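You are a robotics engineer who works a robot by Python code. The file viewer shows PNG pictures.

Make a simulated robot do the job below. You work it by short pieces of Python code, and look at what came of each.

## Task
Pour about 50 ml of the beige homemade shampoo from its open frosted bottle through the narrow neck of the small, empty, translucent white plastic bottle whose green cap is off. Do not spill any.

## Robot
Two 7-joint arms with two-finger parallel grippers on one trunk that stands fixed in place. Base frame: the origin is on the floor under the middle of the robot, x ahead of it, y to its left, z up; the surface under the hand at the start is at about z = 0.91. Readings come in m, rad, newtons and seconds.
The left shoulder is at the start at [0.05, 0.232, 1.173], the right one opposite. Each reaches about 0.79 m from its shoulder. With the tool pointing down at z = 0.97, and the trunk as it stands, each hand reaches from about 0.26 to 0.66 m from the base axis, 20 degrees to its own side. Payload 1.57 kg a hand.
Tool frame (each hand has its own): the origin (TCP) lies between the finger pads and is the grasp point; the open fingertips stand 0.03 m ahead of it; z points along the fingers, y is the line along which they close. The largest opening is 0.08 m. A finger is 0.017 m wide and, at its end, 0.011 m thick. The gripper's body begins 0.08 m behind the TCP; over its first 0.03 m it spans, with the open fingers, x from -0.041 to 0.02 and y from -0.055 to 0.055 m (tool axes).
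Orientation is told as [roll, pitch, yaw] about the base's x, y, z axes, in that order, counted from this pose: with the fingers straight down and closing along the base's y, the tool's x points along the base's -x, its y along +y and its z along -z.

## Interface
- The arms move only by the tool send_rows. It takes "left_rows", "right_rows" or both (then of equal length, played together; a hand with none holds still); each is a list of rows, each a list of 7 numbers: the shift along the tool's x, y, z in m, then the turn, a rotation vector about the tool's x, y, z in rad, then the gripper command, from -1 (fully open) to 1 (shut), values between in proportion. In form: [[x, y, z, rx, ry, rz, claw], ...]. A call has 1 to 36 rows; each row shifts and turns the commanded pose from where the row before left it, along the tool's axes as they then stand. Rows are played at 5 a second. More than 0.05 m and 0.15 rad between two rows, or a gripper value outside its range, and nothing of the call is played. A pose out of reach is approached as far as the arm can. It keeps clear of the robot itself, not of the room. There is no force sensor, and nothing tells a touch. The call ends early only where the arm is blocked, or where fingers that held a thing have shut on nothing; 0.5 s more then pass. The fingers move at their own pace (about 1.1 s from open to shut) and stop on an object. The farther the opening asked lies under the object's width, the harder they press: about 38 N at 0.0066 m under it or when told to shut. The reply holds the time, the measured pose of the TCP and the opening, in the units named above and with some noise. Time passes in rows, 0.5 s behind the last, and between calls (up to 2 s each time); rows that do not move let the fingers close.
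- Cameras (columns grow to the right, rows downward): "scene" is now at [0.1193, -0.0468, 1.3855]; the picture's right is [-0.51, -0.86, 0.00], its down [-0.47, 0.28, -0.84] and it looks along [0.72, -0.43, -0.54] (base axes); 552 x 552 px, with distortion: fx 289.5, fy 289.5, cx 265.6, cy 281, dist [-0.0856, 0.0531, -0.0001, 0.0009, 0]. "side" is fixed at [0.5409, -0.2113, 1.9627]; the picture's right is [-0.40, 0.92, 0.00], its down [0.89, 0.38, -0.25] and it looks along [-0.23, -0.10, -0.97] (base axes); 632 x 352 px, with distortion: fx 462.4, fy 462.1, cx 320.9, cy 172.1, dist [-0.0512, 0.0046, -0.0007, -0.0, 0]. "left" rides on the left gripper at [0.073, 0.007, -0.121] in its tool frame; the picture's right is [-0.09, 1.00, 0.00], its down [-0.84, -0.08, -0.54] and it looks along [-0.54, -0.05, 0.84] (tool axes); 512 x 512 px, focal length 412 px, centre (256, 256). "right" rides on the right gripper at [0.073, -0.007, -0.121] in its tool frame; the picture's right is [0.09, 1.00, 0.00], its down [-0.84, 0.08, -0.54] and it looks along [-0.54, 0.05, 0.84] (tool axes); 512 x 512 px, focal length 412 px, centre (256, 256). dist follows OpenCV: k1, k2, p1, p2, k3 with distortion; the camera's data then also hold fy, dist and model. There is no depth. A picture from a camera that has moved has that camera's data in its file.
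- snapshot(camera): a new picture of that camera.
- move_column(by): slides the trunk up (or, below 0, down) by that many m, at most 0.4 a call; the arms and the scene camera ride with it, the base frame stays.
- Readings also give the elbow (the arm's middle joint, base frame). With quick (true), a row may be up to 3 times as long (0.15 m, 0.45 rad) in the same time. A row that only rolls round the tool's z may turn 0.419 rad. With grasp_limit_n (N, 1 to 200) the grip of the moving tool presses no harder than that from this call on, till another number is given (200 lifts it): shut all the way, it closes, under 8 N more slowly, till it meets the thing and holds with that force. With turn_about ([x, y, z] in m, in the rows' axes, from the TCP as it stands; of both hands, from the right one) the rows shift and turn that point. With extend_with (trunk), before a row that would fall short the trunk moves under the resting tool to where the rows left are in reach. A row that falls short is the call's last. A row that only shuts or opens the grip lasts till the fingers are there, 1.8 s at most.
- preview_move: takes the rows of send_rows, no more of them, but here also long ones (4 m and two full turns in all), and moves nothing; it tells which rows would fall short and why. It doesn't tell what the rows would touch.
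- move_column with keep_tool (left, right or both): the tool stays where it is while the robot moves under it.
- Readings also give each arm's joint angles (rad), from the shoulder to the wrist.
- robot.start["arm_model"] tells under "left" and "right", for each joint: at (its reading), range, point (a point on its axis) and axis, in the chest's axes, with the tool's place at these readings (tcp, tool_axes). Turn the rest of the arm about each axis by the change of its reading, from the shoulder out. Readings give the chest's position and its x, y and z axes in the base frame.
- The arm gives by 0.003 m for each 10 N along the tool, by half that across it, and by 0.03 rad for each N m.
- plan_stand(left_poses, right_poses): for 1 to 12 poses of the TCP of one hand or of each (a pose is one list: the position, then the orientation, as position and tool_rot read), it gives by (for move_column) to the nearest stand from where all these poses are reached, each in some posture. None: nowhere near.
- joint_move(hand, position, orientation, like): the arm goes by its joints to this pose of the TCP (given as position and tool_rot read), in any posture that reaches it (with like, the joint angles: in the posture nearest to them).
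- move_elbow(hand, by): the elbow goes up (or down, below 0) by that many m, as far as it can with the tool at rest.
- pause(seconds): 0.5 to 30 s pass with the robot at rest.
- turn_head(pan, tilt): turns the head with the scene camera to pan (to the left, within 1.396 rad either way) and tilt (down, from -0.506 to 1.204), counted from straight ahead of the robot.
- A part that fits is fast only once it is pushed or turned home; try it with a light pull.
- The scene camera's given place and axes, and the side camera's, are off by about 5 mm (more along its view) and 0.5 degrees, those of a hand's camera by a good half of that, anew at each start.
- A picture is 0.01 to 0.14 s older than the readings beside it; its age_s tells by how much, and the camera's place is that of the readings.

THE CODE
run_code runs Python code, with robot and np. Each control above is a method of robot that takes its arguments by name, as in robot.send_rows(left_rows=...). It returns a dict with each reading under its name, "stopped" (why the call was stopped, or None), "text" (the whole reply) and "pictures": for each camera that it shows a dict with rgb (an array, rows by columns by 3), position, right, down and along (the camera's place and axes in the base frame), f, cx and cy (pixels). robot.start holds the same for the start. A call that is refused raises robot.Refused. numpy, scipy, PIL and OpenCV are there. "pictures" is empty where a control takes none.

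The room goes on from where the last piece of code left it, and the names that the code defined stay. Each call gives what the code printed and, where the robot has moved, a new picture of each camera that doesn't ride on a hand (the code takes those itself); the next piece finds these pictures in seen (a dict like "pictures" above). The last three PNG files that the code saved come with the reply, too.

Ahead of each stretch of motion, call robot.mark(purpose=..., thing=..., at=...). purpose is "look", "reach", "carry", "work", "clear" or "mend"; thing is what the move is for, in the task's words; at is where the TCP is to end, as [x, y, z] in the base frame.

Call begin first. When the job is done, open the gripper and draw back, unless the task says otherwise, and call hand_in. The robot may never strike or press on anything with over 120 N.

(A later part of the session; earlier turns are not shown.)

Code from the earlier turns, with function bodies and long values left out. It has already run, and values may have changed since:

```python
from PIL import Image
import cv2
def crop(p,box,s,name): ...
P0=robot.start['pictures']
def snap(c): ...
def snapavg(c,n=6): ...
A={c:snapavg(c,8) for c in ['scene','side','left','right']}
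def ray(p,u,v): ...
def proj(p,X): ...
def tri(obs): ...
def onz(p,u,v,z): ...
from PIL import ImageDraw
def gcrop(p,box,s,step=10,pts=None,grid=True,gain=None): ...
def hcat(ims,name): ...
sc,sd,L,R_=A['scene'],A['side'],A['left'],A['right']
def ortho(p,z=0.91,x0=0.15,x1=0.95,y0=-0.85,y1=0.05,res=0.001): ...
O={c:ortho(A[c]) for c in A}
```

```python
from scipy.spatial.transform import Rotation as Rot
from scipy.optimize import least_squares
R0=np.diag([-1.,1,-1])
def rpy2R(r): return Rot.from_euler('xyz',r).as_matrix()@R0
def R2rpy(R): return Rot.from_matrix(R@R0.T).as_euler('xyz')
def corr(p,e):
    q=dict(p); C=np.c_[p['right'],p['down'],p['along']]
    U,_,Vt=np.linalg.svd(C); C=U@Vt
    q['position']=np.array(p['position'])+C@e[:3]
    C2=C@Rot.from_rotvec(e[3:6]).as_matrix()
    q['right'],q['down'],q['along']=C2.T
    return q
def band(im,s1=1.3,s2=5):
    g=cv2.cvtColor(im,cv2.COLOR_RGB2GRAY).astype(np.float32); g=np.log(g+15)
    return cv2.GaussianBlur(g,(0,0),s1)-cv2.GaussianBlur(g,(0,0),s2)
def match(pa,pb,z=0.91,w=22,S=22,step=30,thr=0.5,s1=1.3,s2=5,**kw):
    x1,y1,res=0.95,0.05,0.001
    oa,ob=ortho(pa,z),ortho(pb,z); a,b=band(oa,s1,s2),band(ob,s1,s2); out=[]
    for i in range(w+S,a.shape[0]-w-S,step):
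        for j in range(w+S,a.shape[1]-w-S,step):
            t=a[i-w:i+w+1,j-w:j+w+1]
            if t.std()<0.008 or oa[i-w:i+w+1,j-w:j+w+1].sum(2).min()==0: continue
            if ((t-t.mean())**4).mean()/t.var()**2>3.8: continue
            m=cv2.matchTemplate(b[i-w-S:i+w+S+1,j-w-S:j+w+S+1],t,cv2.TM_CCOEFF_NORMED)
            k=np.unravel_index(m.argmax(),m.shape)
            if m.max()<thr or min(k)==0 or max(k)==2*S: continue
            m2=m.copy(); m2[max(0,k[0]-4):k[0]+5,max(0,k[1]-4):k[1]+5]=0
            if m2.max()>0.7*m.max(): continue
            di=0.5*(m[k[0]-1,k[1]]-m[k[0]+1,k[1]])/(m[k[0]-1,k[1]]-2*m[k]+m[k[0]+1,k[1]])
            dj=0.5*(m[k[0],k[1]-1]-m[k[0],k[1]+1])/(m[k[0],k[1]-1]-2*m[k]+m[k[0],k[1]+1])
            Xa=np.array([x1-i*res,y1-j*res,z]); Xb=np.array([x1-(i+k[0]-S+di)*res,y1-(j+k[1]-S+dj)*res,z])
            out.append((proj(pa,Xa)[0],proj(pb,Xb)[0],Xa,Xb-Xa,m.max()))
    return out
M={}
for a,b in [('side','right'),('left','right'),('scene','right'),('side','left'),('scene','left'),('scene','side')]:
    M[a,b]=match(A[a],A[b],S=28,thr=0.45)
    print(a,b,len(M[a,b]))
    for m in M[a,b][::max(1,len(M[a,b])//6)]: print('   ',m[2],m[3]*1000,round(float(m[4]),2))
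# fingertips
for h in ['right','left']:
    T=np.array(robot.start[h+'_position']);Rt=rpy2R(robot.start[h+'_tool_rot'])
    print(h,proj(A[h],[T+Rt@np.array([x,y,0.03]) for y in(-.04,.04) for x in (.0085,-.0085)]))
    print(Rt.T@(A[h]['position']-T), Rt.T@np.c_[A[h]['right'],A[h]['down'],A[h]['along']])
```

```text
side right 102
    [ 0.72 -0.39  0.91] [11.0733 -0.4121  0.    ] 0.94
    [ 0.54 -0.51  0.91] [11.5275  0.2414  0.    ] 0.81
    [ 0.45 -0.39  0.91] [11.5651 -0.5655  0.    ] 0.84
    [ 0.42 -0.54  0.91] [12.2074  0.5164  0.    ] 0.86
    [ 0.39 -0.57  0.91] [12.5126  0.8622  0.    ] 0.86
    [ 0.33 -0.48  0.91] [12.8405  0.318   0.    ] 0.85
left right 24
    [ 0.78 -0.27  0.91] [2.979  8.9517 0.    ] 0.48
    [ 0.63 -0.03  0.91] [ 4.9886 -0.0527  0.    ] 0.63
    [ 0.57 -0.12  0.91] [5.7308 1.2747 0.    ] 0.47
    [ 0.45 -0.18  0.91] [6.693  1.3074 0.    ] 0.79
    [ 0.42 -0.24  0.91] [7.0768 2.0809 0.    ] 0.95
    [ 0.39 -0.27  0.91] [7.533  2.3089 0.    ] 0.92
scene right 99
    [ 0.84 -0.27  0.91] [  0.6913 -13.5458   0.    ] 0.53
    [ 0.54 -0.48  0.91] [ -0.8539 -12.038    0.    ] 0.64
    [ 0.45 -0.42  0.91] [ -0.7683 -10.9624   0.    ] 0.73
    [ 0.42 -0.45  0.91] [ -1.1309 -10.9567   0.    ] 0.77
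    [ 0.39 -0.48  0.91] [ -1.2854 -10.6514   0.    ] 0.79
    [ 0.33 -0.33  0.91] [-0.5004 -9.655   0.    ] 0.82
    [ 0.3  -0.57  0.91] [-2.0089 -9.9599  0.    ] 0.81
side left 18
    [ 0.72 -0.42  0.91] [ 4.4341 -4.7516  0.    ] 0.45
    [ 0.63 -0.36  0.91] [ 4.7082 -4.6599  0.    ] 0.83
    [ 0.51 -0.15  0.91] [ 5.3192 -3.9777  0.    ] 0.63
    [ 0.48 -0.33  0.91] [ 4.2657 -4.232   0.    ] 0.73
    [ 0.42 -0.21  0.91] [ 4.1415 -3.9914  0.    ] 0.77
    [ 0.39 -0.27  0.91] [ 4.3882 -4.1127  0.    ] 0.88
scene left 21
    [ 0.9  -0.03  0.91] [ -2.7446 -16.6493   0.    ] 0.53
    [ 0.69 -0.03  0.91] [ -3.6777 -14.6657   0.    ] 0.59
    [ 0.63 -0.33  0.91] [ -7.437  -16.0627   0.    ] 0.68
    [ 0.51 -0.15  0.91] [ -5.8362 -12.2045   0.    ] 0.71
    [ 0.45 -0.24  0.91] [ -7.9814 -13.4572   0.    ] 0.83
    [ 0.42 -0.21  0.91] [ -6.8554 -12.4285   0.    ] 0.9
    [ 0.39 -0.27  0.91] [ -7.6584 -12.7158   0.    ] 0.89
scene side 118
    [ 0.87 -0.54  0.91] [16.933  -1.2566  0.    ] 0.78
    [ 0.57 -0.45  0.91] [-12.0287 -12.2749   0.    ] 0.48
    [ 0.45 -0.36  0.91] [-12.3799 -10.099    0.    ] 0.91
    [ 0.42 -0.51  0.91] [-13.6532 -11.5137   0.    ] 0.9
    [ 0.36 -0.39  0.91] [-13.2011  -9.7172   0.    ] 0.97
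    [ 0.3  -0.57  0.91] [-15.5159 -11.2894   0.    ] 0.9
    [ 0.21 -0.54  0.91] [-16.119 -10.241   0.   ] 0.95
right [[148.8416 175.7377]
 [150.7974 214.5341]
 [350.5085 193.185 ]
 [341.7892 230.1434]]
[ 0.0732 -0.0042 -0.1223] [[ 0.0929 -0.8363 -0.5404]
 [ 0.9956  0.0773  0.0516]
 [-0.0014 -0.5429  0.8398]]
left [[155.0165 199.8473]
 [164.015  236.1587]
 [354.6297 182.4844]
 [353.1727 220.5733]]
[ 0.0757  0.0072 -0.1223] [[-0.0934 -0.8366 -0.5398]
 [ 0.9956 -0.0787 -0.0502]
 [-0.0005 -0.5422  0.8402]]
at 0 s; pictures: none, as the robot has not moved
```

```python
V={c+'0':dict(A[c],cam=c) for c in A}
PM=[]
for (a,b),ms in M.items():
    d=np.array([m[3] for m in ms]); X=np.array([m[2] for m in ms]); D=np.c_[X[:,:2],np.ones(len(X))]
    ok=np.linalg.norm(d-np.median(d,0),axis=1)<0.005
    for _ in range(3):
        co=np.linalg.lstsq(D[ok],d[ok],rcond=None)[0]; ok=np.linalg.norm(D@co-d,axis=1)<0.0012
    PM.append((a+'0',b+'0',np.array([m[0] for m in ms])[ok],np.array([m[1] for m in ms])[ok])); print(a,b,ok.sum())
def norm_uv(p,uv):
    K=np.array([[p['f'],0,p['cx']],[0,p.get('fy',p['f']),p['cy']],[0,0,1.]])
    x=cv2.undistortPoints(np.array(uv,float).reshape(-1,1,2),K,np.array(p.get('dist',np.zeros(5)),float))[:,0]
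    return np.c_[x,np.ones(len(x))]
def onz_many(p,uv,z):
    d=norm_uv(p,uv)@np.array([p['right'],p['down'],p['along']]);o=p['position']
    return o+d*((z-o[2])/d[:,2])[:,None]
FE={'smouth':[('scene0',250,306.5),('side0',323.3,250),('left0',38,258),('right0',439.8,248.3)],
'tmouth':[('scene0',302,254.5),('side0',178.5,277.8),('right0',235.3,319)],
'gcap':[('scene0',347.6,311.7),('side0',203.3,212.5),('right0',210.3,192.5)],
'cup':[('scene0',291,295.6),('side0',245.5,257.7),('right0',306,255.5)],
'towel':[('scene0',149.5,248.3),('left0',183.5,425)],
'jar':[('scene0',321.5,248),('right0',160,323)],
'ramekin':[('scene0',414.8,292),('right0',70.5,149),('side0',139,155)]}
CAMS=['scene','side','left','right']
TIPS=np.array([[x,y,0.03] for y in(-.04,.04) for x in (.0085,-.0085)])
tipobs=np.array([(154.5,183.7),(156.5,222),(358.7,201.3),(350.3,236)])
am=robot.start['arm_model']
T0=np.array(am['right']['tcp'])+np.array(robot.start['chest position']);Rt0=np.array(am['right']['tool_axes']).T
def bundle(V,PM,FE,sv=(0.0003,0.0007)):
    names=list(V)
    def views(x):
        return {n:corr(corr(V[n],x[6*CAMS.index(V[n]['cam']):][:6]),x[25+6*i:31+6*i]) for i,n in enumerate(names)}
    def res(x):
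        W=views(x);z=0.91+x[24];r=[]
        for a,b,ua,ub in PM:
            if len(ua): r.append(((onz_many(W[a],ua,z)-onz_many(W[b],ub,z))[:,:2]/0.0004).ravel())
        for n,ob in FE.items():
            X,_=tri([(W[a],u,v) for a,u,v in ob])
            for a,u,v in ob: r.append((proj(W[a],X)[0]-[u,v])/0.8)
        for i,c in enumerate(CAMS):
            s=np.array([.004,.004,.007,.007,.007,.007])*(1 if i<2 else 0.55); r.append(x[6*i:6*i+6]/s)
        r.append([x[24]/0.004]); r.append(x[25:]/np.tile([sv[0]]*3+[sv[1]]*3,len(names)))
        r.append(((proj(W['right0'],T0+TIPS@Rt0.T)-tipobs)/3).ravel())
        return np.concatenate(r)
    s=least_squares(res,np.zeros(25+6*len(names)),loss='soft_l1',f_scale=2,x_scale=0.001)
    return s.x,views(s.x),s
xb,W,s=bundle(V,PM,FE)
print(xb[:24].reshape(4,6)*1000,xb[24],np.std(s.fun))
for n,ob in FE.items(): print(n,tri([(W[a],u,v) for a,u,v in ob]))
```

```text
side right 95
left right 21
scene right 94
side left 18
scene left 18
scene side 112
[[ 6.042  -0.1182  2.1206  0.7137 10.4333  2.5972]
 [-1.1348  1.183   8.4067 -5.1428 -2.9214  0.4568]
 [-0.1947 -0.3631  6.0567 -1.3477  1.0553 -1.7837]
 [-2.4503 -1.6796 -1.2536  4.5158  3.9025  3.3035]] 2.0197013605653625e-05 0.5411551616495127
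smouth (array([ 0.4758, -0.2384,  1.0714]), [0.0004, 0.0003, 0.0008, 0.0004])
tmouth (array([ 0.6346, -0.4747,  1.0403]), [0.0013, 0.0016, 0.0018])
gcap (array([ 0.4952, -0.5242,  0.9262]), [0.0005, 0.0003, 0.0007])
cup (array([ 0.5471, -0.3808,  0.9974]), [0.0006, 0.0007, 0.0008])
towel (array([ 0.6524, -0.1176,  1.1404]), [0.0, 0.0])
jar (array([ 0.6846, -0.588 ,  1.0073]), [0.0006, 0.0006])
ramekin (array([ 0.4379, -0.7087,  0.9546]), [0.0015, 0.0014, 0.0014])
at 0 s; pictures: none, as the robot has not moved
```

```python
from scipy.interpolate import PchipInterpolator, CubicSpline
def cp(pts,box,s,xo=0): 
    pts=np.array(pts,float); return np.c_[box[0]+(pts[:,0]-xo)/s-.5,box[1]+pts[:,1]/s-.5]
SIL={'left0':cp([(550,76),(620,92),(690,135),(740,195),(765,270),(750,350),(710,405),(660,450),(622,492),(608,560),(585,640),(545,700),(450,755),(400,785),(330,815),(260,838),(170,870),(100,845),(62,790),(55,730),(55,650),(57,570),(75,490),(110,420),(160,365),(230,325),(290,292),(340,262),(370,200),(410,140),(470,95)],(20,160),8),
'right0':cp([(815,61),(880,72),(940,115),(975,175),(1003,240),(1060,275),(1130,310),(1190,375),(1225,450),(1235,550),(1233,630),(1240,690),(1200,765),(1125,798),(1050,770),(940,728),(870,690),(820,625),(775,550),(740,460),(715,405),(660,345),(625,290),(617,220),(640,155),(690,105),(750,72)],(375,170),9,550),
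'scene0':cp([(90,370),(100,300),(130,225),(165,165),(183,125),(260,68),(330,120),(360,175),(400,250),(425,320),(431,380),(415,460),(395,540),(400,610),(415,680),(405,750),(360,805),(270,833),(180,805),(138,750),(132,680),(140,600),(135,530),(105,450)],(225,295),10),
'side0':cp([(922,235),(1240,235),(1080,70),(1080,399)],(300,230),10,840)}
def sil_res(p,uv,c,hs,rs,Rb=np.eye(3)):
    # signed distance (m) of rays to a solid of revolution with base centre c
    d=norm_uv(p,uv)@np.array([p['right'],p['down'],p['along']]);d/=np.linalg.norm(d,axis=1)[:,None]
    o=(p['position']-c)@Rb; d=d@Rb
    t=(hs[None,:]-o[2])/d[:,2:3]
    q=o[None,None,:2]+t[:,:,None]*d[:,None,:2]
    rho=np.linalg.norm(q,axis=2); n=q/rho[:,:,None]
    k=np.abs(d[:,2:3])/np.sqrt(d[:,2:3]**2+(n*d[:,None,:2]).sum(2)**2)
    return ((rho-rs[None,:])*k).min(1)
kn=np.array([0,0.004,0.012,0.025,0.04,0.055,0.07,0.085,0.1,0.115,0.13,0.142])
def sprof(x):
    H=x[2]; hs=np.linspace(0,H,330)
    return hs,PchipInterpolator(np.r_[kn,H-0.009,H],np.r_[x[3:15],x[15],x[15]])(hs)
def f(x):
    hs,rs=sprof(x)
    return np.concatenate([sil_res(W[n],uv,np.r_[x[:2],0.91],hs,rs)/0.0005 for n,uv in SIL.items()]+[np.diff(x[4:15],3)/0.004,[(x[4]-x[3]-0.002)/0.002]])
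s=least_squares(f,np.r_[0.4758,-0.2384,0.161,.026,.029,.03,.03,.028,.026,.027,.031,.032,.03,.024,.018,.0125],x_scale=0.001,diff_step=1e-4)
xs_=s.x;print(xs_,np.std(s.fun))
def ring(c,r,n=60,Rb=np.eye(3)):
    a=np.linspace(0,2*np.pi,n,endpoint=False);return np.array(c)+r*np.c_[np.cos(a),np.sin(a),0*a]@Rb.T
hs,rs=sprof(xs_)
lev={'left0':cp([(100,480),(200,450),(330,470),(420,535),(468,630)],(20,160),8),'right0':cp([(855,600),(900,505),(1000,432),(1080,415),(1150,432)],(375,170),9,550),'scene0':cp([(160,345),(260,378),(360,345),(400,290)],(225,295),10)}
def f2(x): return np.concatenate([np.linalg.norm(onz_many(W[n],uv,0.91+x[0])[:,:2]-xs_[:2],axis=1)-x[1] for n,uv in lev.items()])
s=least_squares(f2,[.13,.024]);print(s.x,s.fun, np.interp(s.x[0],hs,rs)); hl=s.x[0]
print('vol',np.trapezoid(np.pi*(rs[hs<hl]-.001)**2,hs[hs<hl])*1e6,np.trapezoid(np.pi*(rs-.001)**2,hs)*1e6)
TS={'right0':cp([(745,86),(830,105),(895,160),(928,260),(920,400),(905,520),(890,650),(865,720),(820,762),(790,800),(720,826),(650,802),(615,760),(580,705),(567,640),(565,450),(563,290),(590,175),(660,108)],(212,245),10,480),
'side0':cp([(1066,240),(1090,170),(1150,125),(1220,114),(1310,106),(1400,130),(1445,185),(1461,250),(1435,325),(1380,375),(1300,389),(1220,372),(1140,345),(1085,305)],(165,255),10,1000),
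'scene0':cp([(105,500),(122,370),(143,215),(170,178),(200,150),(265,115),(333,135),(362,210),(367,380),(365,560)],(280,242),12)}
def tprof(x):
    H=x[2];hs=np.linspace(0,H,260)
    return hs,np.interp(hs,[0,0.006,H-x[7],H-x[8],H],[x[3],x[4],x[5],x[6],x[6]])
def f(x):
    hs,rs=tprof(x)
    return np.concatenate([sil_res(W[n],uv,np.r_[x[:2],0.91],hs,rs)/0.0005 for n,uv in TS.items()]+[[(x[7]-.02)/.004,(x[8]-.012)/.003,(x[4]-x[3]-0.002)/0.002]])
s=least_squares(f,[.6346,-.4747,.13,.026,.029,.022,.014,.02,.012],x_scale=.001,diff_step=1e-4);xt_=s.x;print(xt_,s.fun)
```

```text
[ 0.4758 -0.2378  0.1616  0.0249  0.0285  0.0291  0.0278  0.0253  0.0245  0.0268  0.0296  0.0319  0.0298  0.0248  0.02    0.0129] 1.176022759652485
[0.1252 0.026 ] [ 0.0015  0.0004  0.0008  0.0003 -0.001   0.0002 -0.0004 -0.0004 -0.0004 -0.0013 -0.0011  0.001   0.0003  0.0001] 0.026640321927526404
vol 287.80426779642795 327.2146117292322
[ 0.6338 -0.4729  0.1329  0.0275  0.0305  0.0237  0.0146  0.0187  0.0067] [ 0.1019 -0.0419 -1.3211 -0.4899  1.6997  0.9169  0.504  -0.3994 -0.1726 -0.8571  0.7462  0.1907  1.2821 -0.7541 -1.0493  0.2277  1.5391 -1.4494 -0.1015
 -0.7721 -0.4944 -0.5909  0.2168  1.357  -1.2747 -2.4734 -0.8937 -0.9848 -0.2846  0.0275 -0.1659 -3.4954 -1.7991  2.6493  2.6805  2.3705  1.7177 -2.1304
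 -1.2739  1.5672 -0.1251  1.0252  2.3188 -0.3175 -1.7709  0.4885]
at 0 s; pictures: none, as the robot has not moved
```

```python
def vol_tilt(hs,rs,th,head=0.,wall=0.001):
    r=rs-wall;H=hs[-1]
    zl=H*np.cos(th)-r[-1]*np.sin(th)+head
    a=np.clip((zl-hs*np.cos(th))/np.sin(th)/r,-1,1)
    Ar=r*r*(np.pi-np.arccos(a)+a*np.sqrt(1-a*a)); Ar[hs<wall*2]=0
    return np.trapezoid(Ar,hs)*1e6
hs,rs=sprof(xs_)
for t in range(50,96,3): print(t,round(vol_tilt(hs,rs,np.radians(t)),1),round(vol_tilt(hs,rs,np.radians(t),0.003),1))
ez=np.array([0,0,1.])
def Rgrasp(yaw,phi):
    z=np.array([np.cos(yaw)*np.cos(phi),np.sin(yaw)*np.cos(phi),-np.sin(phi)]);x=np.array([np.cos(yaw)*np.sin(phi),np.sin(yaw)*np.sin(phi),np.cos(phi)])
    return np.c_[x,np.cross(z,x),z]
camp=Rt0.T@(W['right0']['position']-T0);camR=Rt0.T@np.c_[W['right0']['right'],W['right0']['down'],W['right0']['along']]
print(camp,camR)
def vcam(T,R):
    C=R@camR;return dict(position=T+R@camp,right=C[:,0],down=C[:,1],along=C[:,2],f=412.5,cx=256,cy=256)
def pourpose(th,phi,psi,uy,hg=0.102,back=0.005,gap=0.008):
    u=np.array([np.cos(uy),np.sin(uy),0]);Q=Rot.from_rotvec(np.cross(ez,u)*th).as_matrix()
    lip=np.r_[xt_[:2],0.91+xt_[2]+gap]-back*u
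    base=lip-Q@(xs_[2]*ez+xs_[15]*u)
    return base+Q@ez*hg,Q@Rgrasp(uy-np.pi/2+psi,phi),base,Q
def wire(d,p,c,hs,rs,Q,col,k=12,s=1):
    for h,r in list(zip(hs,rs))[::-k]:
        X=ring(c+Q@ez*h,r,40,Q)
        if ((X-p['position'])@p['along']).min()<0.01: continue
        uv=(proj(p,X)+.5)*s; d.line([tuple(a) for a in np.r_[uv,uv[:1]]],fill=col)
rows=[]
for phi in (5,20):
    ims=[]
    for psi in (20,32,42):
        T,R,base,Q=pourpose(np.radians(72),np.radians(phi),np.radians(psi),np.radians(55))
        p=vcam(T,R);im=Image.fromarray(A['right']['rgb']//2);d=ImageDraw.Draw(im)
        wire(d,p,base,hs,rs,Q,'orange');wire(d,p,np.r_[xt_[:2],.91],*tprof(xt_),np.eye(3),'white',k=15)
        wire(d,p,np.r_[xt_[:2],.91],[0.021],[0.029],np.eye(3),'red')
        wire(d,p,np.array([.547,-.381,.91]),[0,0.087],[0.032,.042],np.eye(3),'cyan',k=1)
        d.text((5,490),f'phi {phi} psi {psi}');ims.append(im)
    hcat(ims,f'v{phi}.png')
```

```text
50 309.6 314.7
53 305.8 311.9
56 301.0 308.1
59 294.8 303.2
62 287.5 296.9
65 278.7 289.3
68 268.3 280.2
71 256.0 269.2
74 240.5 255.8
77 216.2 236.3
80 184.4 206.7
83 149.9 173.0
86 115.0 137.9
89 81.5 103.4
92 51.1 71.0
95 26.7 43.0
[ 0.0747 -0.0075 -0.1217] [[ 0.0922 -0.8394 -0.5356]
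 [ 0.9957  0.0747  0.0543]
 [-0.0056 -0.5383  0.8427]]
at 0 s; pictures: v5.png, v20.png
```

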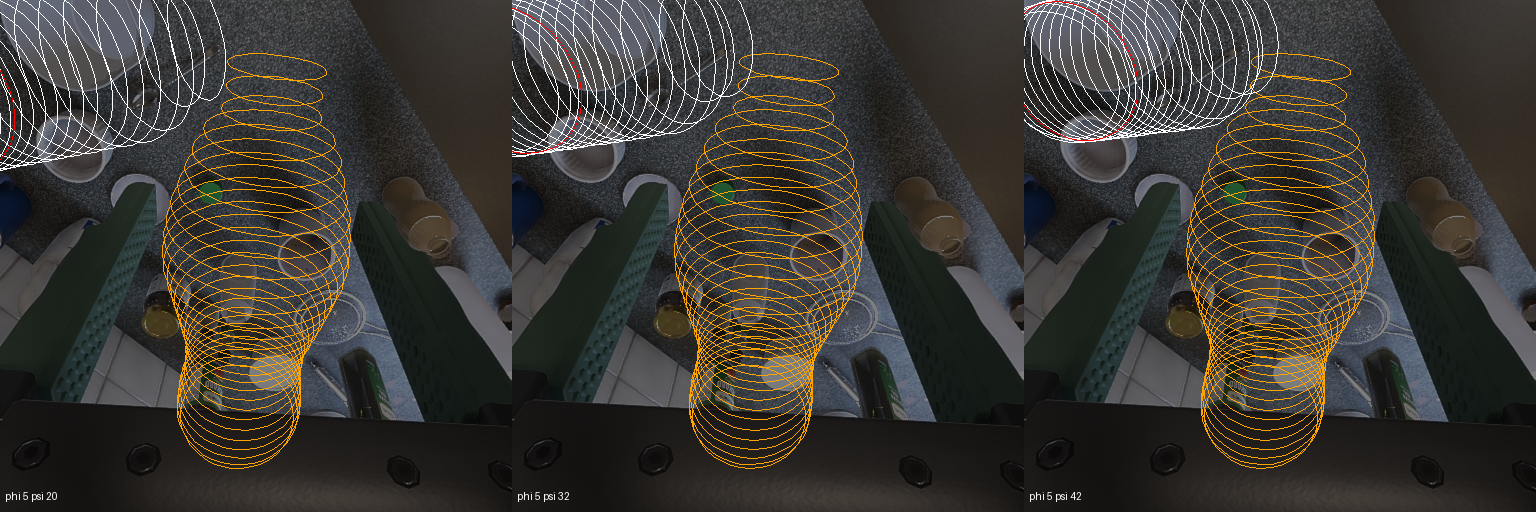

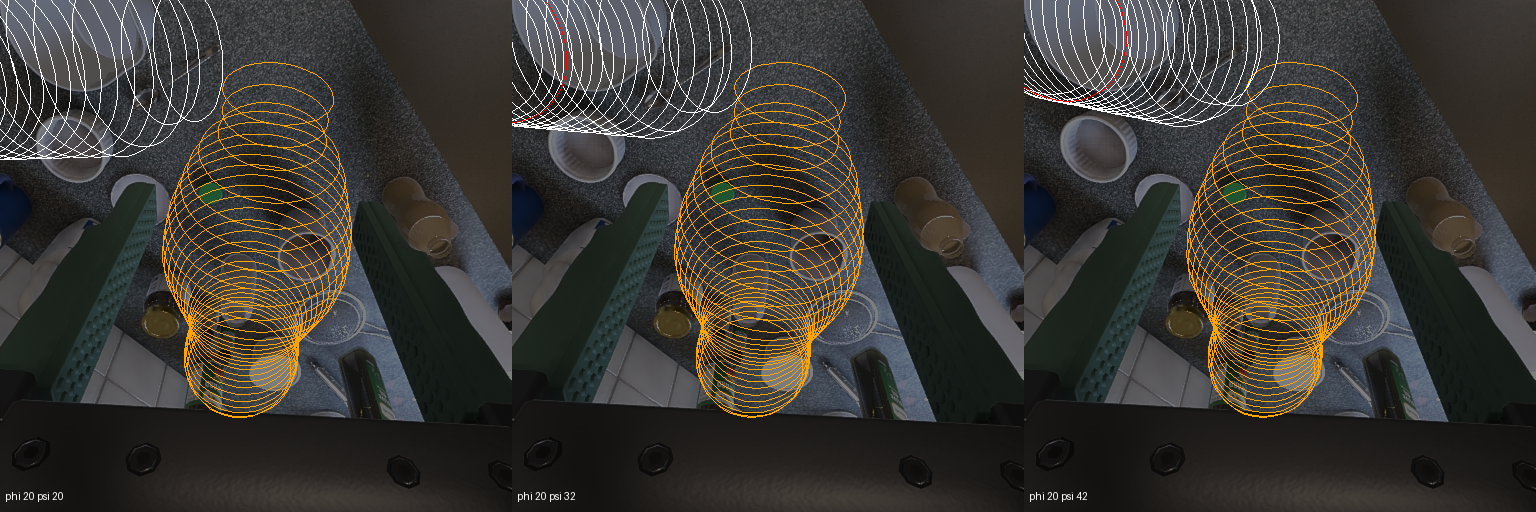

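```python
m=am['right'];q0=np.array(m['at']);lim=np.array(m['range']);JP=np.array(m['point']);JA=np.array(m['axis']);JA/=np.linalg.norm(JA,axis=1)[:,None]
chest=np.array(robot.start['chest position'])
def fk(q,chest=chest,allp=False):
    R=np.eye(3);t=np.zeros(3);ps=[]
    for i in range(7):
        ps.append(R@JP[i]+t+chest)
        Ri=Rot.from_rotvec(JA[i]*(q[i]-q0[i])).as_matrix(); t=t+R@(JP[i]-Ri@JP[i]); R=R@Ri
    T=R@np.array(m['tcp'])+t+chest;Rr=R@np.array(m['tool_axes']).T
    return (T,Rr,np.array(ps)) if allp else (T,Rr)
def ik(T,R,qs,w=0.002,qn=None):
    qn=qs if qn is None else qn
    def f(q):
        t,r=fk(q);return np.r_[(t-T),0.2*Rot.from_matrix(r@R.T).as_rotvec(),w*(q-qn)]
    s=least_squares(f,np.clip(qs,lim[:,0]+.011,lim[:,1]-.011),bounds=(lim[:,0]+.01,lim[:,1]-.01));return s.x,np.linalg.norm(s.fun[:6])
rng=np.random.default_rng(0)
def sols(T,R,n=30):
    out=[]
    for _ in range(n):
        q,e=ik(T,R,rng.uniform(lim[:,0],lim[:,1]))
        if e<0.001: out.append(q)
    return sorted(out,key=lambda q:q[0])
for name,(T,R) in {'grasp yaw10':(np.r_[xs_[:2],1.012]-[.012,0,0],Rgrasp(np.radians(10),np.radians(5))),'pre':(np.r_[xs_[:2],1.025]-[.085,0.015,0],Rgrasp(np.radians(10),np.radians(5))),'pour':pourpose(np.radians(75),np.radians(5),np.radians(35),np.radians(58))[:2]}.items():
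    print(name,T,R2rpy(R))
    for q in sols(T,R): print('  ',q.round(2),fk(q,allp=True)[2][3].round(2))
```

```text
grasp yaw10 [ 0.4638 -0.2378  1.012 ] [-0.      1.4835 -2.9671]
   [-1.14  2.14  0.38  2.37 -0.65 -1.26 -0.84] [ 0.21 -0.48  1.23]
   [-1.14  2.14  0.38  2.37 -0.65 -1.27 -0.84] [ 0.21 -0.48  1.23]
   [-0.21  0.31  0.04  2.37 -2.85  0.65  0.06] [ 0.01 -0.32  0.9 ]
   [-0.21  0.31  0.04  2.37 -2.85  0.65  0.07] [ 0.01 -0.32  0.9 ]
   [-0.21  0.3   0.04  2.37 -2.85  0.65  0.06] [ 0.01 -0.32  0.89]
   [-0.2   0.17  0.1   2.37  0.4  -0.7   2.99] [ 0.01 -0.28  0.89]
   [-0.2   0.17  0.1   2.37  0.4  -0.7   2.99] [ 0.01 -0.28  0.89]
   [-0.2   0.13  0.12  2.37 -2.71  0.71 -0.21] [ 0.01 -0.27  0.88]
   [-0.15  0.85 -0.25  2.37  2.85  0.65  1.03] [ 0.04 -0.45  0.98]
   [-0.15  0.85 -0.25  2.37  2.85  0.65  1.03] [ 0.04 -0.45  0.97]
   [-0.14  0.85 -0.25  2.37 -0.29 -0.65 -2.11] [ 0.04 -0.45  0.98]
   [-0.14  0.85 -0.25  2.37  2.85  0.65  1.03] [ 0.04 -0.45  0.98]
   [-0.09 -0.31  0.33  2.37 -2.51  0.95 -0.75] [ 0.04 -0.15  0.89]
   [-0.06 -0.39  0.38  2.37 -2.5   1.01 -0.83] [ 0.05 -0.13  0.9 ]
   [-0.06 -0.39  0.39  2.37  0.65 -1.01  2.31] [ 0.05 -0.13  0.9 ]
   [ 0.03  1.09 -0.51  2.37 -0.49 -0.75 -1.73] [ 0.07 -0.49  1.03]
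   [ 0.78  1.31 -1.37  2.37 -0.62 -0.93 -1.34] [ 0.12 -0.51  1.11]
   [ 1.78  1.18 -2.47  2.37  2.48  1.14  2.12] [ 0.17 -0.5   1.18]
pre [ 0.3908 -0.2528  1.025 ] [-0.      1.4835 -2.9671]
pour [ 0.5989 -0.5288  1.0479] [ 0.9428  0.2111 -2.2024]
   [-0.79  2.16  0.37  1.5  -2.19  0.58  0.12] [ 0.18 -0.47  1.28]
   [-0.72  2.56 -0.12  1.5   0.75 -0.25 -2.34] [ 0.23 -0.4   1.34]
   [-0.72  2.42  0.02  1.5  -2.22  0.36  0.47] [ 0.21 -0.43  1.33]
   [ 0.69  0.67  0.03  1.5  -2.85  1.31 -0.99] [ 0.21 -0.42  1.01]
   [ 0.7   0.58  0.13  1.5   0.21 -1.34  2.05] [ 0.22 -0.4   1.  ]
   [ 0.72  0.49  0.22  1.5   0.14 -1.35  1.96] [ 0.23 -0.38  0.99]
   [ 0.79  1.01 -0.43  1.5   0.55 -1.17  2.49] [ 0.18 -0.48  1.07]
   [ 0.82  0.22  0.5   1.5  -0.11 -1.36  1.66] [ 0.27 -0.31  0.99]
   [ 0.87  1.08 -0.59  1.5  -2.53  1.12 -0.57] [ 0.17 -0.49  1.09]
   [ 0.92  0.08  0.68  1.5  -0.26 -1.32  1.47] [ 0.29 -0.27  1.01]
   [ 0.95  0.05  0.72  1.5   2.85  1.31 -1.7 ] [ 0.3  -0.26  1.01]
   [ 1.03 -0.04  0.85  1.5   2.75  1.27 -1.82] [ 0.31 -0.24  1.03]
   [ 1.08 -0.07  0.92  1.5  -0.43 -1.25  1.26] [ 0.32 -0.23  1.05]
   [ 1.09  1.18 -0.94  1.5  -2.45  1.04 -0.45] [ 0.17 -0.5   1.13]
   [ 1.22 -0.16  1.12  1.5  -0.55 -1.17  1.1 ] [ 0.33 -0.2   1.08]
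   [ 1.25 -0.17  1.16  1.5  -0.58 -1.15  1.07] [ 0.33 -0.2   1.09]
   [ 1.25 -0.17  1.16  1.5  -0.58 -1.15  1.07] [ 0.33 -0.2   1.09]
   [ 1.36 -0.21  1.32  1.5   2.49  1.08 -2.19] [ 0.34 -0.19  1.12]
   [ 1.45  1.23 -1.43  1.5  -2.37  0.94 -0.32] [ 0.17 -0.5   1.16]
   [ 1.47 -0.23  1.46  1.5  -0.72 -1.01  0.86] [ 0.34 -0.19  1.15]
   [ 1.64  1.23 -1.68  1.5  -2.33  0.89 -0.26] [ 0.17 -0.5   1.18]
   [ 1.76  1.22 -1.84  1.5  -2.31  0.86 -0.22] [ 0.17 -0.5   1.19]
   [ 1.83  1.22 -1.93  1.5  -2.3   0.85 -0.2 ] [ 0.17 -0.5   1.2 ]
   [ 1.84  1.21 -1.95  1.5  -2.3   0.84 -0.2 ] [ 0.17 -0.5   1.2 ]
   [ 1.95  1.2  -2.1   1.5  -2.28  0.81 -0.16] [ 0.17 -0.5   1.21]
   [ 2.25  1.08 -2.56  1.5  -2.22  0.67  0.01] [ 0.18 -0.49  1.25]
at 0 s; pictures: none, as the robot has not moved
```

```python
def fam(T,R,n=40):
    out=[]
    for q2 in (-0.2,0.1,0.4,0.7,1.0):
        for qs in ([0,q2,0,2,0.5,-.8,2.3],[0,q2,0,2,-2.3,.8,-.5],[0,q2,0,2,2.3,.8,1],[0,q2,0,2,-.5,-.8,-2.3]):
            def f(q):
                t,r=fk(q);return np.r_[(t-T),0.2*Rot.from_matrix(r@R.T).as_rotvec(),0.1*(q[1]-q2)]
            s=least_squares(f,qs,bounds=(lim[:,0]+.01,lim[:,1]-.01))
            if s.cost<1e-8 and not any(np.allclose(s.x,o,atol=.02) for o in out): out.append(s.x)
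    return out
for yaw in (25,40,55):
    Rg=Rgrasp(np.radians(yaw),np.radians(5))
    for d in (0.012,0.09):
        T=np.r_[xs_[:2],1.012]-d*Rg[:,2];print(yaw,d,T)
        for q in fam(T,Rg): print('  ',q.round(2),fk(q,allp=True)[2][3].round(2))
```

```text
25 0.012 [ 0.4649 -0.2428  1.013 ]
   [ 0.04 -0.2   0.52  2.26  0.98 -1.24  2.26] [ 0.08 -0.18  0.88]
   [ 0.04 -0.2   0.52  2.26 -2.17  1.24 -0.88] [ 0.08 -0.18  0.88]
   [-0.1   0.1   0.35  2.26  1.03 -0.96  2.47] [ 0.04 -0.27  0.88]
   [-0.1   0.1   0.34  2.26 -2.11  0.96 -0.68] [ 0.04 -0.27  0.88]
   [-0.18  0.4   0.21  2.26  1.02 -0.68  2.69] [ 0.02 -0.35  0.9 ]
   [-0.18  0.4   0.21  2.26 -2.13  0.68 -0.45] [ 0.02 -0.35  0.9 ]
   [-0.23  0.7   0.08  2.26 -2.29  0.43 -0.09] [ 0.02 -0.42  0.95]
   [-0.23  1.   -0.08  2.26  0.21 -0.26 -2.42] [ 0.03 -0.48  1.01]
25 0.09 [ 0.3945 -0.2756  1.0198]
   [-0.07 -0.2   0.75  2.41  1.2  -1.39  2.25] [ 0.04 -0.19  0.88]
   [-0.07 -0.2   0.75  2.41 -1.94  1.39 -0.89] [ 0.04 -0.19  0.88]
   [-0.31  0.1   0.57  2.41  1.28 -1.02  2.39] [-0.02 -0.27  0.89]
   [-0.31  0.1   0.57  2.41 -1.86  1.02 -0.75] [-0.02 -0.27  0.89]
   [-0.48  0.4   0.47  2.41  1.32 -0.68  2.51] [-0.06 -0.36  0.93]
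   [-0.48  0.4   0.47  2.41 -1.82  0.68 -0.63] [-0.06 -0.36  0.93]
   [-0.65  0.7   0.42  2.41  1.28 -0.35  2.7 ] [-0.07 -0.43  0.99]
   [-0.65  0.7   0.42  2.41 -1.87  0.35 -0.44] [-0.07 -0.43  0.99]
   [-0.85  1.    0.43  2.41  0.09 -0.08 -2.26] [-0.05 -0.49  1.06]
40 0.012 [ 0.4666 -0.2454  1.013 ]
   [ 0.27 -0.2   0.73  2.08  1.12 -1.64  2.12] [ 0.14 -0.19  0.9 ]
   [ 0.27 -0.2   0.72  2.08 -2.02  1.64 -1.02] [ 0.14 -0.19  0.9 ]
   [ 0.07  0.1   0.49  2.08  1.32 -1.29  2.25] [ 0.09 -0.27  0.88]
   [ 0.07  0.1   0.49  2.08 -1.83  1.28 -0.89] [ 0.09 -0.27  0.88]
   [-0.06  0.4   0.31  2.08  1.48 -0.96  2.32] [ 0.05 -0.35  0.9 ]
   [-0.06  0.4   0.31  2.08 -1.67  0.95 -0.83] [ 0.05 -0.35  0.9 ]
   [-0.15  0.7   0.17  2.08  1.65 -0.64  2.32] [ 0.04 -0.43  0.95]
   [-0.15  0.7   0.17  2.08 -1.49  0.64 -0.82] [ 0.04 -0.43  0.95]
   [-0.19  1.    0.01  2.08  1.96 -0.33  2.16] [ 0.04 -0.48  1.01]
   [-0.19  1.    0.01  2.08 -1.18  0.33 -0.98] [ 0.04 -0.48  1.01]
40 0.09 [ 0.4071 -0.2954  1.0198]
   [ 0.36 -0.2   1.04  2.16  1.22 -1.96  2.13] [ 0.16 -0.19  0.9 ]
   [ 0.36 -0.2   1.04  2.16 -1.92  1.96 -1.01] [ 0.16 -0.19  0.9 ]
   [-0.    0.1   0.75  2.16  1.49 -1.48  2.24] [ 0.06 -0.28  0.88]
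   [-0.    0.1   0.74  2.16 -1.66  1.48 -0.91] [ 0.06 -0.28  0.88]
   [-0.24  0.4   0.59  2.16  1.69 -1.09  2.23] [ 0.   -0.36  0.91]
   [-0.24  0.4   0.59  2.16 -1.46  1.09 -0.91] [ 0.   -0.36  0.91]
   [-0.45  0.7   0.49  2.16  1.94 -0.74  2.12] [-0.03 -0.43  0.97]
   [-0.45  0.7   0.49  2.16 -1.21  0.74 -1.02] [-0.03 -0.43  0.97]
   [-0.69  1.    0.48  2.16  2.41 -0.45  1.77] [-0.03 -0.49  1.05]
   [-0.69  1.    0.48  2.16 -0.73  0.45 -1.37] [-0.03 -0.49  1.05]
55 0.012 [ 0.4689 -0.2475  1.013 ]
   [ 0.27  0.1   0.58  1.85  1.43 -1.63  2.13] [ 0.14 -0.27  0.9 ]
   [ 0.27  0.1   0.58  1.85 -1.71  1.63 -1.01] [ 0.14 -0.27  0.9 ]
   [ 0.11  0.4   0.35  1.85  1.68 -1.28  2.14] [ 0.1  -0.35  0.91]
   [ 0.11  0.4   0.35  1.85 -1.46  1.28 -1.01] [ 0.1  -0.35  0.91]
   [ 0.02  0.7   0.15  1.85  1.95 -0.97  2.05] [ 0.07 -0.43  0.95]
   [ 0.02  0.7   0.15  1.86 -1.2   0.97 -1.09] [ 0.07 -0.43  0.95]
   [ 0.    1.   -0.07  1.85  2.32 -0.71  1.83] [ 0.07 -0.48  1.01]
   [ 0.    1.   -0.07  1.86 -0.82  0.71 -1.31] [ 0.07 -0.48  1.01]
55 0.09 [ 0.4243 -0.3112  1.0198]
   [ 0.34  0.1   0.86  1.85  1.47 -1.92  2.14] [ 0.16 -0.28  0.9 ]
   [ 0.34  0.1   0.86  1.85 -1.68  1.92 -1.  ] [ 0.16 -0.28  0.9 ]
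   [ 0.06  0.4   0.61  1.85  1.77 -1.51  2.12] [ 0.08 -0.36  0.91]
   [ 0.06  0.4   0.61  1.85 -1.37  1.51 -1.02] [ 0.08 -0.36  0.91]
   [-0.14  0.7   0.44  1.85  2.06 -1.17  2.  ] [ 0.04 -0.43  0.95]
   [-0.14  0.7   0.44  1.85 -1.08  1.17 -1.14] [ 0.04 -0.43  0.95]
   [-0.32  1.    0.32  1.85  2.42 -0.91  1.76] [ 0.02 -0.48  1.02]
   [-0.32  1.    0.32  1.85 -0.72  0.91 -1.38] [ 0.02 -0.48  1.02]
at 0 s; pictures: none, as the robot has not moved
```

```python
# wall cabinet: lower front edge seen by scene and side
def plane(p,a,b):
    o,d1=ray(p,*a);_,d2=ray(p,*b);n=np.cross(d1,d2);return n,n@o
n,c=plane(W['side0'],(85,110),(152,345))
for uv in [(213,57),(330,53),(440,49)]:
    o,d=ray(W['scene0'],*uv);X=o+d*(c-n@o)/(n@d);print('cab',X,X[0]-X[1])
YAW=np.radians(38);PHI=np.radians(7)
Rg=Rgrasp(YAW,PHI)
for (yaw,phi,T) in [(38,7,np.r_[xs_[:2],1.012]-0.11*Rg[:,2]+[0,0,0.035]),(20,7,np.array([0.37,-0.36,1.13])),(12,7,np.array([0.37,-0.38,1.15]))]:
    Rp=Rgrasp(np.radians(yaw),np.radians(phi))
    qs=[q for q in fam(T,Rp) if q[5]<0]
    print(T)
    for q in qs: print('  sol',q.round(2),fk(q,allp=True)[2][3].round(2))
    p=vcam(T,Rp);print(proj(p,[np.r_[xs_[:2],1.072],np.r_[xs_[:2],.91],np.r_[xt_[:2],1.043],np.r_[xt_[:2],.91]]).round())
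    q1=min(qs,key=lambda q:abs(q[1]-.7))
    for s in np.linspace(0,1,9):
        t,r,ps=fk(q0+(q1-q0)*s,allp=True);u=(T-T0)/np.linalg.norm(T-T0);e=t-T0
        print(round(s,2),t.round(3),'dev',np.linalg.norm(e-np.clip(e@u,0,np.linalg.norm(T-T0))*u).round(3),'z',r[:,2].round(2),'elb',ps[3].round(2),'wr',ps[5].round(2))
```

```text
cab [ 0.7157 -0.3026  1.4493] 1.018278960014566
cab [ 0.5688 -0.4481  1.4499] 1.0169101596030183
cab [ 0.4524 -0.5638  1.4497] 1.0161877922832325
[ 0.3897 -0.305   1.0604]
  sol [ 0.11  0.1   0.85  2.27  1.44 -1.64  2.42] [ 0.09 -0.28  0.89]
  sol [-0.19  0.4   0.71  2.27  1.63 -1.21  2.43] [ 0.01 -0.36  0.91]
  sol [-0.48  0.7   0.67  2.27  1.84 -0.82  2.36] [-0.04 -0.43  0.97]
  sol [-0.88  1.    0.77  2.27  2.27 -0.45  2.04] [-0.05 -0.49  1.07]
[[259. 105.]
 [239. 312.]
 [742. 214.]
 [599. 355.]]
0.0 [ 0.314 -0.475  1.368] dev 0.0 z [ 0. -0. -1.] elb [ 0.17 -0.27  1.44] wr [ 0.31 -0.47  1.58]
0.12 [ 0.351 -0.568  1.213] dev 0.158 z [-0.16 -0.1  -0.98] elb [ 0.26 -0.29  1.37] wr [ 0.38 -0.55  1.42]
0.25 [ 0.291 -0.662  1.096] dev 0.3 z [-0.37 -0.31 -0.87] elb [ 0.32 -0.32  1.27] wr [ 0.37 -0.6   1.28]
0.38 [ 0.183 -0.743  1.079] dev 0.405 z [-0.6  -0.58 -0.55] elb [ 0.33 -0.34  1.16] wr [ 0.31 -0.62  1.2 ]
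0.5 [ 0.114 -0.783  1.171] dev 0.417 z [-0.64 -0.77  0.01] elb [ 0.29 -0.36  1.06] wr [ 0.25 -0.62  1.17]
0.62 [ 0.159 -0.754  1.298] dev 0.328 z [-0.29 -0.75  0.6 ] elb [ 0.23 -0.38  0.99] wr [ 0.22 -0.6   1.17]
0.75 [ 0.3   -0.646  1.341] dev 0.174 z [ 0.37 -0.44  0.82] elb [ 0.14 -0.4   0.95] wr [ 0.22 -0.55  1.17]
0.88 [ 0.419 -0.48   1.239] dev 0.104 z [0.88 0.08 0.47] elb [ 0.04 -0.42  0.94] wr [ 0.23 -0.5   1.14]
1.0 [ 0.39  -0.305  1.06 ] dev 0.0 z [ 0.78  0.61 -0.12] elb [-0.04 -0.43  0.97] wr [ 0.23 -0.43  1.09]
[ 0.37 -0.36  1.13]
  sol [ 0.43  0.1   1.07  2.45  1.21 -1.91  2.67] [ 0.18 -0.28  0.91]
  sol [-0.05  0.4   0.96  2.45  1.41 -1.36  2.82] [ 0.05 -0.36  0.91]
  sol [-0.57  0.7   1.02  2.45  1.56 -0.81  2.87] [-0.06 -0.44  0.99]
[[136. 178.]
 [152. 331.]
 [466. 196.]
 [416. 300.]]
0.0 [ 0.314 -0.475  1.368] dev 0.0 z [ 0. -0. -1.] elb [ 0.17 -0.27  1.44] wr [ 0.31 -0.47  1.58]
0.12 [ 0.35  -0.561  1.198] dev 0.152 z [-0.2  -0.07 -0.98] elb [ 0.27 -0.29  1.37] wr [ 0.39 -0.55  1.4 ]
0.25 [ 0.276 -0.645  1.063] dev 0.297 z [-0.44 -0.23 -0.87] elb [ 0.32 -0.32  1.26] wr [ 0.37 -0.6   1.24]
0.38 [ 0.141 -0.716  1.032] dev 0.42 z [-0.69 -0.45 -0.56] elb [ 0.32 -0.34  1.15] wr [ 0.29 -0.62  1.15]
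0.5 [ 0.036 -0.753  1.122] dev 0.463 z [-0.78 -0.63 -0.03] elb [ 0.29 -0.36  1.05] wr [ 0.2  -0.62  1.13]
0.62 [ 0.045 -0.736  1.271] dev 0.387 z [-0.49 -0.66  0.57] elb [ 0.21 -0.38  0.98] wr [ 0.15 -0.6   1.15]
0.75 [ 0.176 -0.652  1.362] dev 0.225 z [ 0.17 -0.47  0.87] elb [ 0.12 -0.4   0.94] wr [ 0.14 -0.55  1.18]
0.88 [ 0.331 -0.515  1.305] dev 0.065 z [ 0.81 -0.09  0.58] elb [ 0.02 -0.42  0.95] wr [ 0.16 -0.5   1.18]
1.0 [ 0.37 -0.36  1.13] dev 0.0 z [ 0.93  0.34 -0.12] elb [-0.06 -0.44  0.99] wr [ 0.17 -0.43  1.16]
[ 0.37 -0.38  1.15]
  sol [ 0.57  0.1   1.07  2.49  1.04 -1.99  2.69] [ 0.21 -0.28  0.93]
  sol [ 0.07  0.4   0.98  2.49  1.25 -1.45  2.93] [ 0.08 -0.36  0.91]
[[ 80. 205.]
 [110. 349.]
 [396. 193.]
 [361. 291.]]
0.0 [ 0.314 -0.475  1.368] dev 0.0 z [ 0. -0. -1.] elb [ 0.17 -0.27  1.44] wr [ 0.31 -0.47  1.58]
0.12 [ 0.352 -0.571  1.233] dev 0.144 z [-0.12 -0.19 -0.97] elb [ 0.25 -0.28  1.38] wr [ 0.38 -0.53  1.44]
0.25 [ 0.308 -0.665  1.131] dev 0.272 z [-0.31 -0.44 -0.84] elb [ 0.31 -0.29  1.31] wr [ 0.37 -0.57  1.31]
0.38 [ 0.219 -0.739  1.108] dev 0.368 z [-0.49 -0.7  -0.52] elb [ 0.33 -0.31  1.22] wr [ 0.32 -0.59  1.22]
0.5 [ 0.149 -0.772  1.172] dev 0.392 z [-0.52 -0.86 -0.01] elb [ 0.33 -0.32  1.13] wr [ 0.26 -0.59  1.17]
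0.62 [ 0.154 -0.743  1.278] dev 0.325 z [-0.24 -0.82  0.52] elb [ 0.3  -0.33  1.04] wr [ 0.2  -0.57  1.17]
0.75 [ 0.241 -0.65   1.339] dev 0.192 z [ 0.31 -0.56  0.77] elb [ 0.24 -0.34  0.97] wr [ 0.18 -0.53  1.18]
0.88 [ 0.344 -0.515  1.293] dev 0.069 z [ 0.84 -0.16  0.52] elb [ 0.16 -0.35  0.93] wr [ 0.17 -0.48  1.18]
1.0 [ 0.37 -0.38  1.15] dev 0.0 z [ 0.97  0.21 -0.12] elb [ 0.08 -0.36  0.91] wr [ 0.17 -0.42  1.18]
at 0 s; pictures: none, as the robot has not moved
```

```python
def poses2rows(T,R,poses,claw):
    rows=[]
    for i,(t,r) in enumerate(poses):
        c=claw[i] if hasattr(claw,'__len__') else claw
        rows.append([float(v) for v in np.r_[R.T@(t-T),Rot.from_matrix(R.T@r).as_rotvec(),c]]);T,R=t,r
    return rows
def ortho_R(R):
    U,_,Vt=np.linalg.svd(R);return U@Vt
Rt0=ortho_R(Rt0)
YAW=np.radians(35);Rg=Rgrasp(YAW,PHI)
Tpre=np.r_[xs_[:2],1.012]-0.095*Rg[:,2]+[0,0,0.022]
q1=min([q for q in fam(Tpre,Rg) if q[5]<0],key=lambda q:abs(q[1]-.7));print(Tpre,q1)
N=14
def optpath(wt):
    def f(x):
        Q=np.vstack([q0,x.reshape(-1,7),q1]);F=[fk(q) for q in Q]
        P=np.array([a for a,b in F]);dR=np.array([Rot.from_matrix(F[i+1][1]@F[i][1].T).as_rotvec() for i in range(N)])
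        return np.r_[np.diff(Q,axis=0).ravel(),wt*np.diff(P,axis=0).ravel(),0.8*dR.ravel()]
    x0=np.clip(np.linspace(q0,q1,N+1)[1:-1],lim[:,0]+.11,lim[:,1]-.11)
    s=least_squares(f,x0.ravel(),bounds=(np.tile(lim[:,0]+.1,N-1),np.tile(lim[:,1]-.1,N-1)),max_nfev=60)
    return np.vstack([q0,s.x.reshape(-1,7),q1])
Qp=optpath(9)
for q in Qp:
    t,r,ps=fk(q,allp=True);print(q.round(2),t.round(3),'z',r[:,2].round(2),'x',r[:,0].round(2),'elb',ps[3].round(2),'wr',ps[5].round(2))
cs=CubicSpline(np.linspace(0,1,N+1),Qp)
def ease(n,a=0.2):
    t=np.linspace(0,1,2001);v=np.minimum(1,np.minimum(t,1-t)/a);s=np.cumsum(v);s=(s-s[0])/(s[-1]-s[0]);return np.interp(np.linspace(0,1,n+1)[1:],t,s)
poses=[(lambda a:(a[0],ortho_R(a[1])))(fk(cs(s))) for s in ease(36,.12)]
rows=poses2rows(T0,Rt0,poses,-1);ra=np.array(rows);print(np.linalg.norm(ra[:,:3],axis=1).max(),np.linalg.norm(ra[:,3:6],axis=1).round(3),np.linalg.norm(ra[:,3:6],axis=1).sum())
r=robot.preview_move(right_rows=rows);print(r)
```

```text
[ 0.3985 -0.2918  1.0456] [-0.5003  0.7     0.5764  2.3054  1.714  -0.6938  2.4139]
[2.73 0.05 1.93 0.89 0.4  2.01 2.14] [ 0.314 -0.475  1.368] z [ 0. -0. -1.] x [-1. -0. -0.] elb [ 0.17 -0.27  1.44] wr [ 0.31 -0.47  1.58]
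[ 2.48 -0.1   1.65  0.99  0.5   1.91  2.09] [ 0.331 -0.48   1.347] z [-0.15 -0.22 -0.96] x [-0.98  0.13  0.13] elb [ 0.23 -0.22  1.41] wr [ 0.36 -0.43  1.55]
[ 2.21 -0.21  1.37  1.1   0.6   1.8   2.05] [ 0.346 -0.485  1.327] z [-0.3  -0.43 -0.85] x [-0.95  0.24  0.21] elb [ 0.28 -0.19  1.35] wr [ 0.41 -0.39  1.51]
[ 1.9  -0.28  1.09  1.22  0.7   1.69  2.04] [ 0.36  -0.488  1.306] z [-0.41 -0.62 -0.67] x [-0.91  0.34  0.25] elb [ 0.32 -0.17  1.28] wr [ 0.45 -0.36  1.45]
[ 1.58 -0.3   0.83  1.35  0.8   1.58  2.04] [ 0.373 -0.49   1.286] z [-0.47 -0.77 -0.43] x [-0.88  0.4   0.25] elb [ 0.34 -0.16  1.19] wr [ 0.47 -0.33  1.38]
[ 1.26 -0.3   0.61  1.51  0.88  1.42  2.05] [ 0.385 -0.486  1.265] z [-0.44 -0.88 -0.16] x [-0.89  0.4   0.24] elb [ 0.33 -0.16  1.1 ] wr [ 0.48 -0.3   1.3 ]
[ 0.95 -0.3   0.45  1.69  0.95  1.22  2.08] [ 0.396 -0.476  1.243] z [-0.31 -0.95  0.11] x [-0.91  0.32  0.24] elb [ 0.29 -0.15  1.02] wr [ 0.46 -0.28  1.22]
[ 0.66 -0.29  0.35  1.87  1.02  0.99  2.11] [ 0.405 -0.461  1.22 ] z [-0.09 -0.94  0.34] x [-0.93  0.2   0.29] elb [ 0.24 -0.16  0.96] wr [ 0.42 -0.26  1.15]
[ 0.38 -0.23  0.28  2.02  1.1   0.75  2.15] [ 0.413 -0.444  1.198] z [ 0.16 -0.84  0.51] x [-0.92  0.06  0.39] elb [ 0.18 -0.17  0.91] wr [ 0.38 -0.27  1.09]
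[ 0.13 -0.13  0.26  2.15  1.2   0.5   2.19] [ 0.418 -0.424  1.174] z [ 0.42 -0.67  0.61] x [-0.85 -0.06  0.52] elb [ 0.11 -0.2   0.89] wr [ 0.33 -0.28  1.05]
[-0.08 -0.    0.3   2.25  1.3   0.25  2.24] [ 0.421 -0.4    1.15 ] z [ 0.66 -0.44  0.61] x [-0.72 -0.16  0.68] elb [ 0.05 -0.24  0.88] wr [ 0.28 -0.31  1.02]
[-0.25  0.14  0.37  2.31  1.41  0.01  2.29] [ 0.421 -0.374  1.125] z [ 0.84 -0.17  0.51] x [-0.54 -0.19  0.82] elb [-0.   -0.28  0.89] wr [ 0.24 -0.34  1.02]
[-0.38  0.31  0.46  2.34  1.52 -0.23  2.33] [ 0.418 -0.346  1.099] z [0.93 0.1  0.35] x [-0.33 -0.17  0.93] elb [-0.04 -0.33  0.91] wr [ 0.22 -0.37  1.03]
[-0.46  0.5   0.53  2.33  1.62 -0.46  2.37] [ 0.411 -0.318  1.072] z [0.92 0.36 0.13] x [-0.11 -0.08  0.99] elb [-0.05 -0.38  0.94] wr [ 0.22 -0.39  1.05]
[-0.5   0.7   0.58  2.31  1.71 -0.69  2.41] [ 0.399 -0.292  1.046] z [ 0.81  0.57 -0.12] x [0.1  0.07 0.99] elb [-0.04 -0.43  0.97] wr [ 0.23 -0.41  1.07]
0.017304466651363516 [0.016 0.046 0.076 0.106 0.128 0.128 0.128 0.128 0.127 0.128 0.13  0.133 0.135 0.136 0.136 0.136 0.137 0.138 0.141 0.144 0.146 0.147 0.148 0.149 0.149 0.149
 0.149 0.149 0.15  0.15  0.151 0.15  0.124 0.089 0.054 0.018] 4.448708417626166
{'stopped': None, 'text': "right hand would fall short: row 13, 14, 15, 16, 17, 18, 19, 20, 21, 22, 23, 24, 25, 26, 27, 28, 29, 30, 31, 32, 33, 34, 35, 36 (row 13: the arm would meet the robot's body; short by 0.011 m and 0.14 rad; another posture of the arm reaches the last pose; with extend_with the robot looks for a place from which the rows are in reach)", 'right hand would fall short': "row 13, 14, 15, 16, 17, 18, 19, 20, 21, 22, 23, 24, 25, 26, 27, 28, 29, 30, 31, 32, 33, 34, 35, 36 (row 13: the arm would meet the robot's body; short by 0.011 m and 0.14 rad; another posture of the arm reaches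 the last pose; with extend_with the robot looks for a place from which the rows are in reach)", 'pictures': {}}
at 0 s; pictures: scene, side
```

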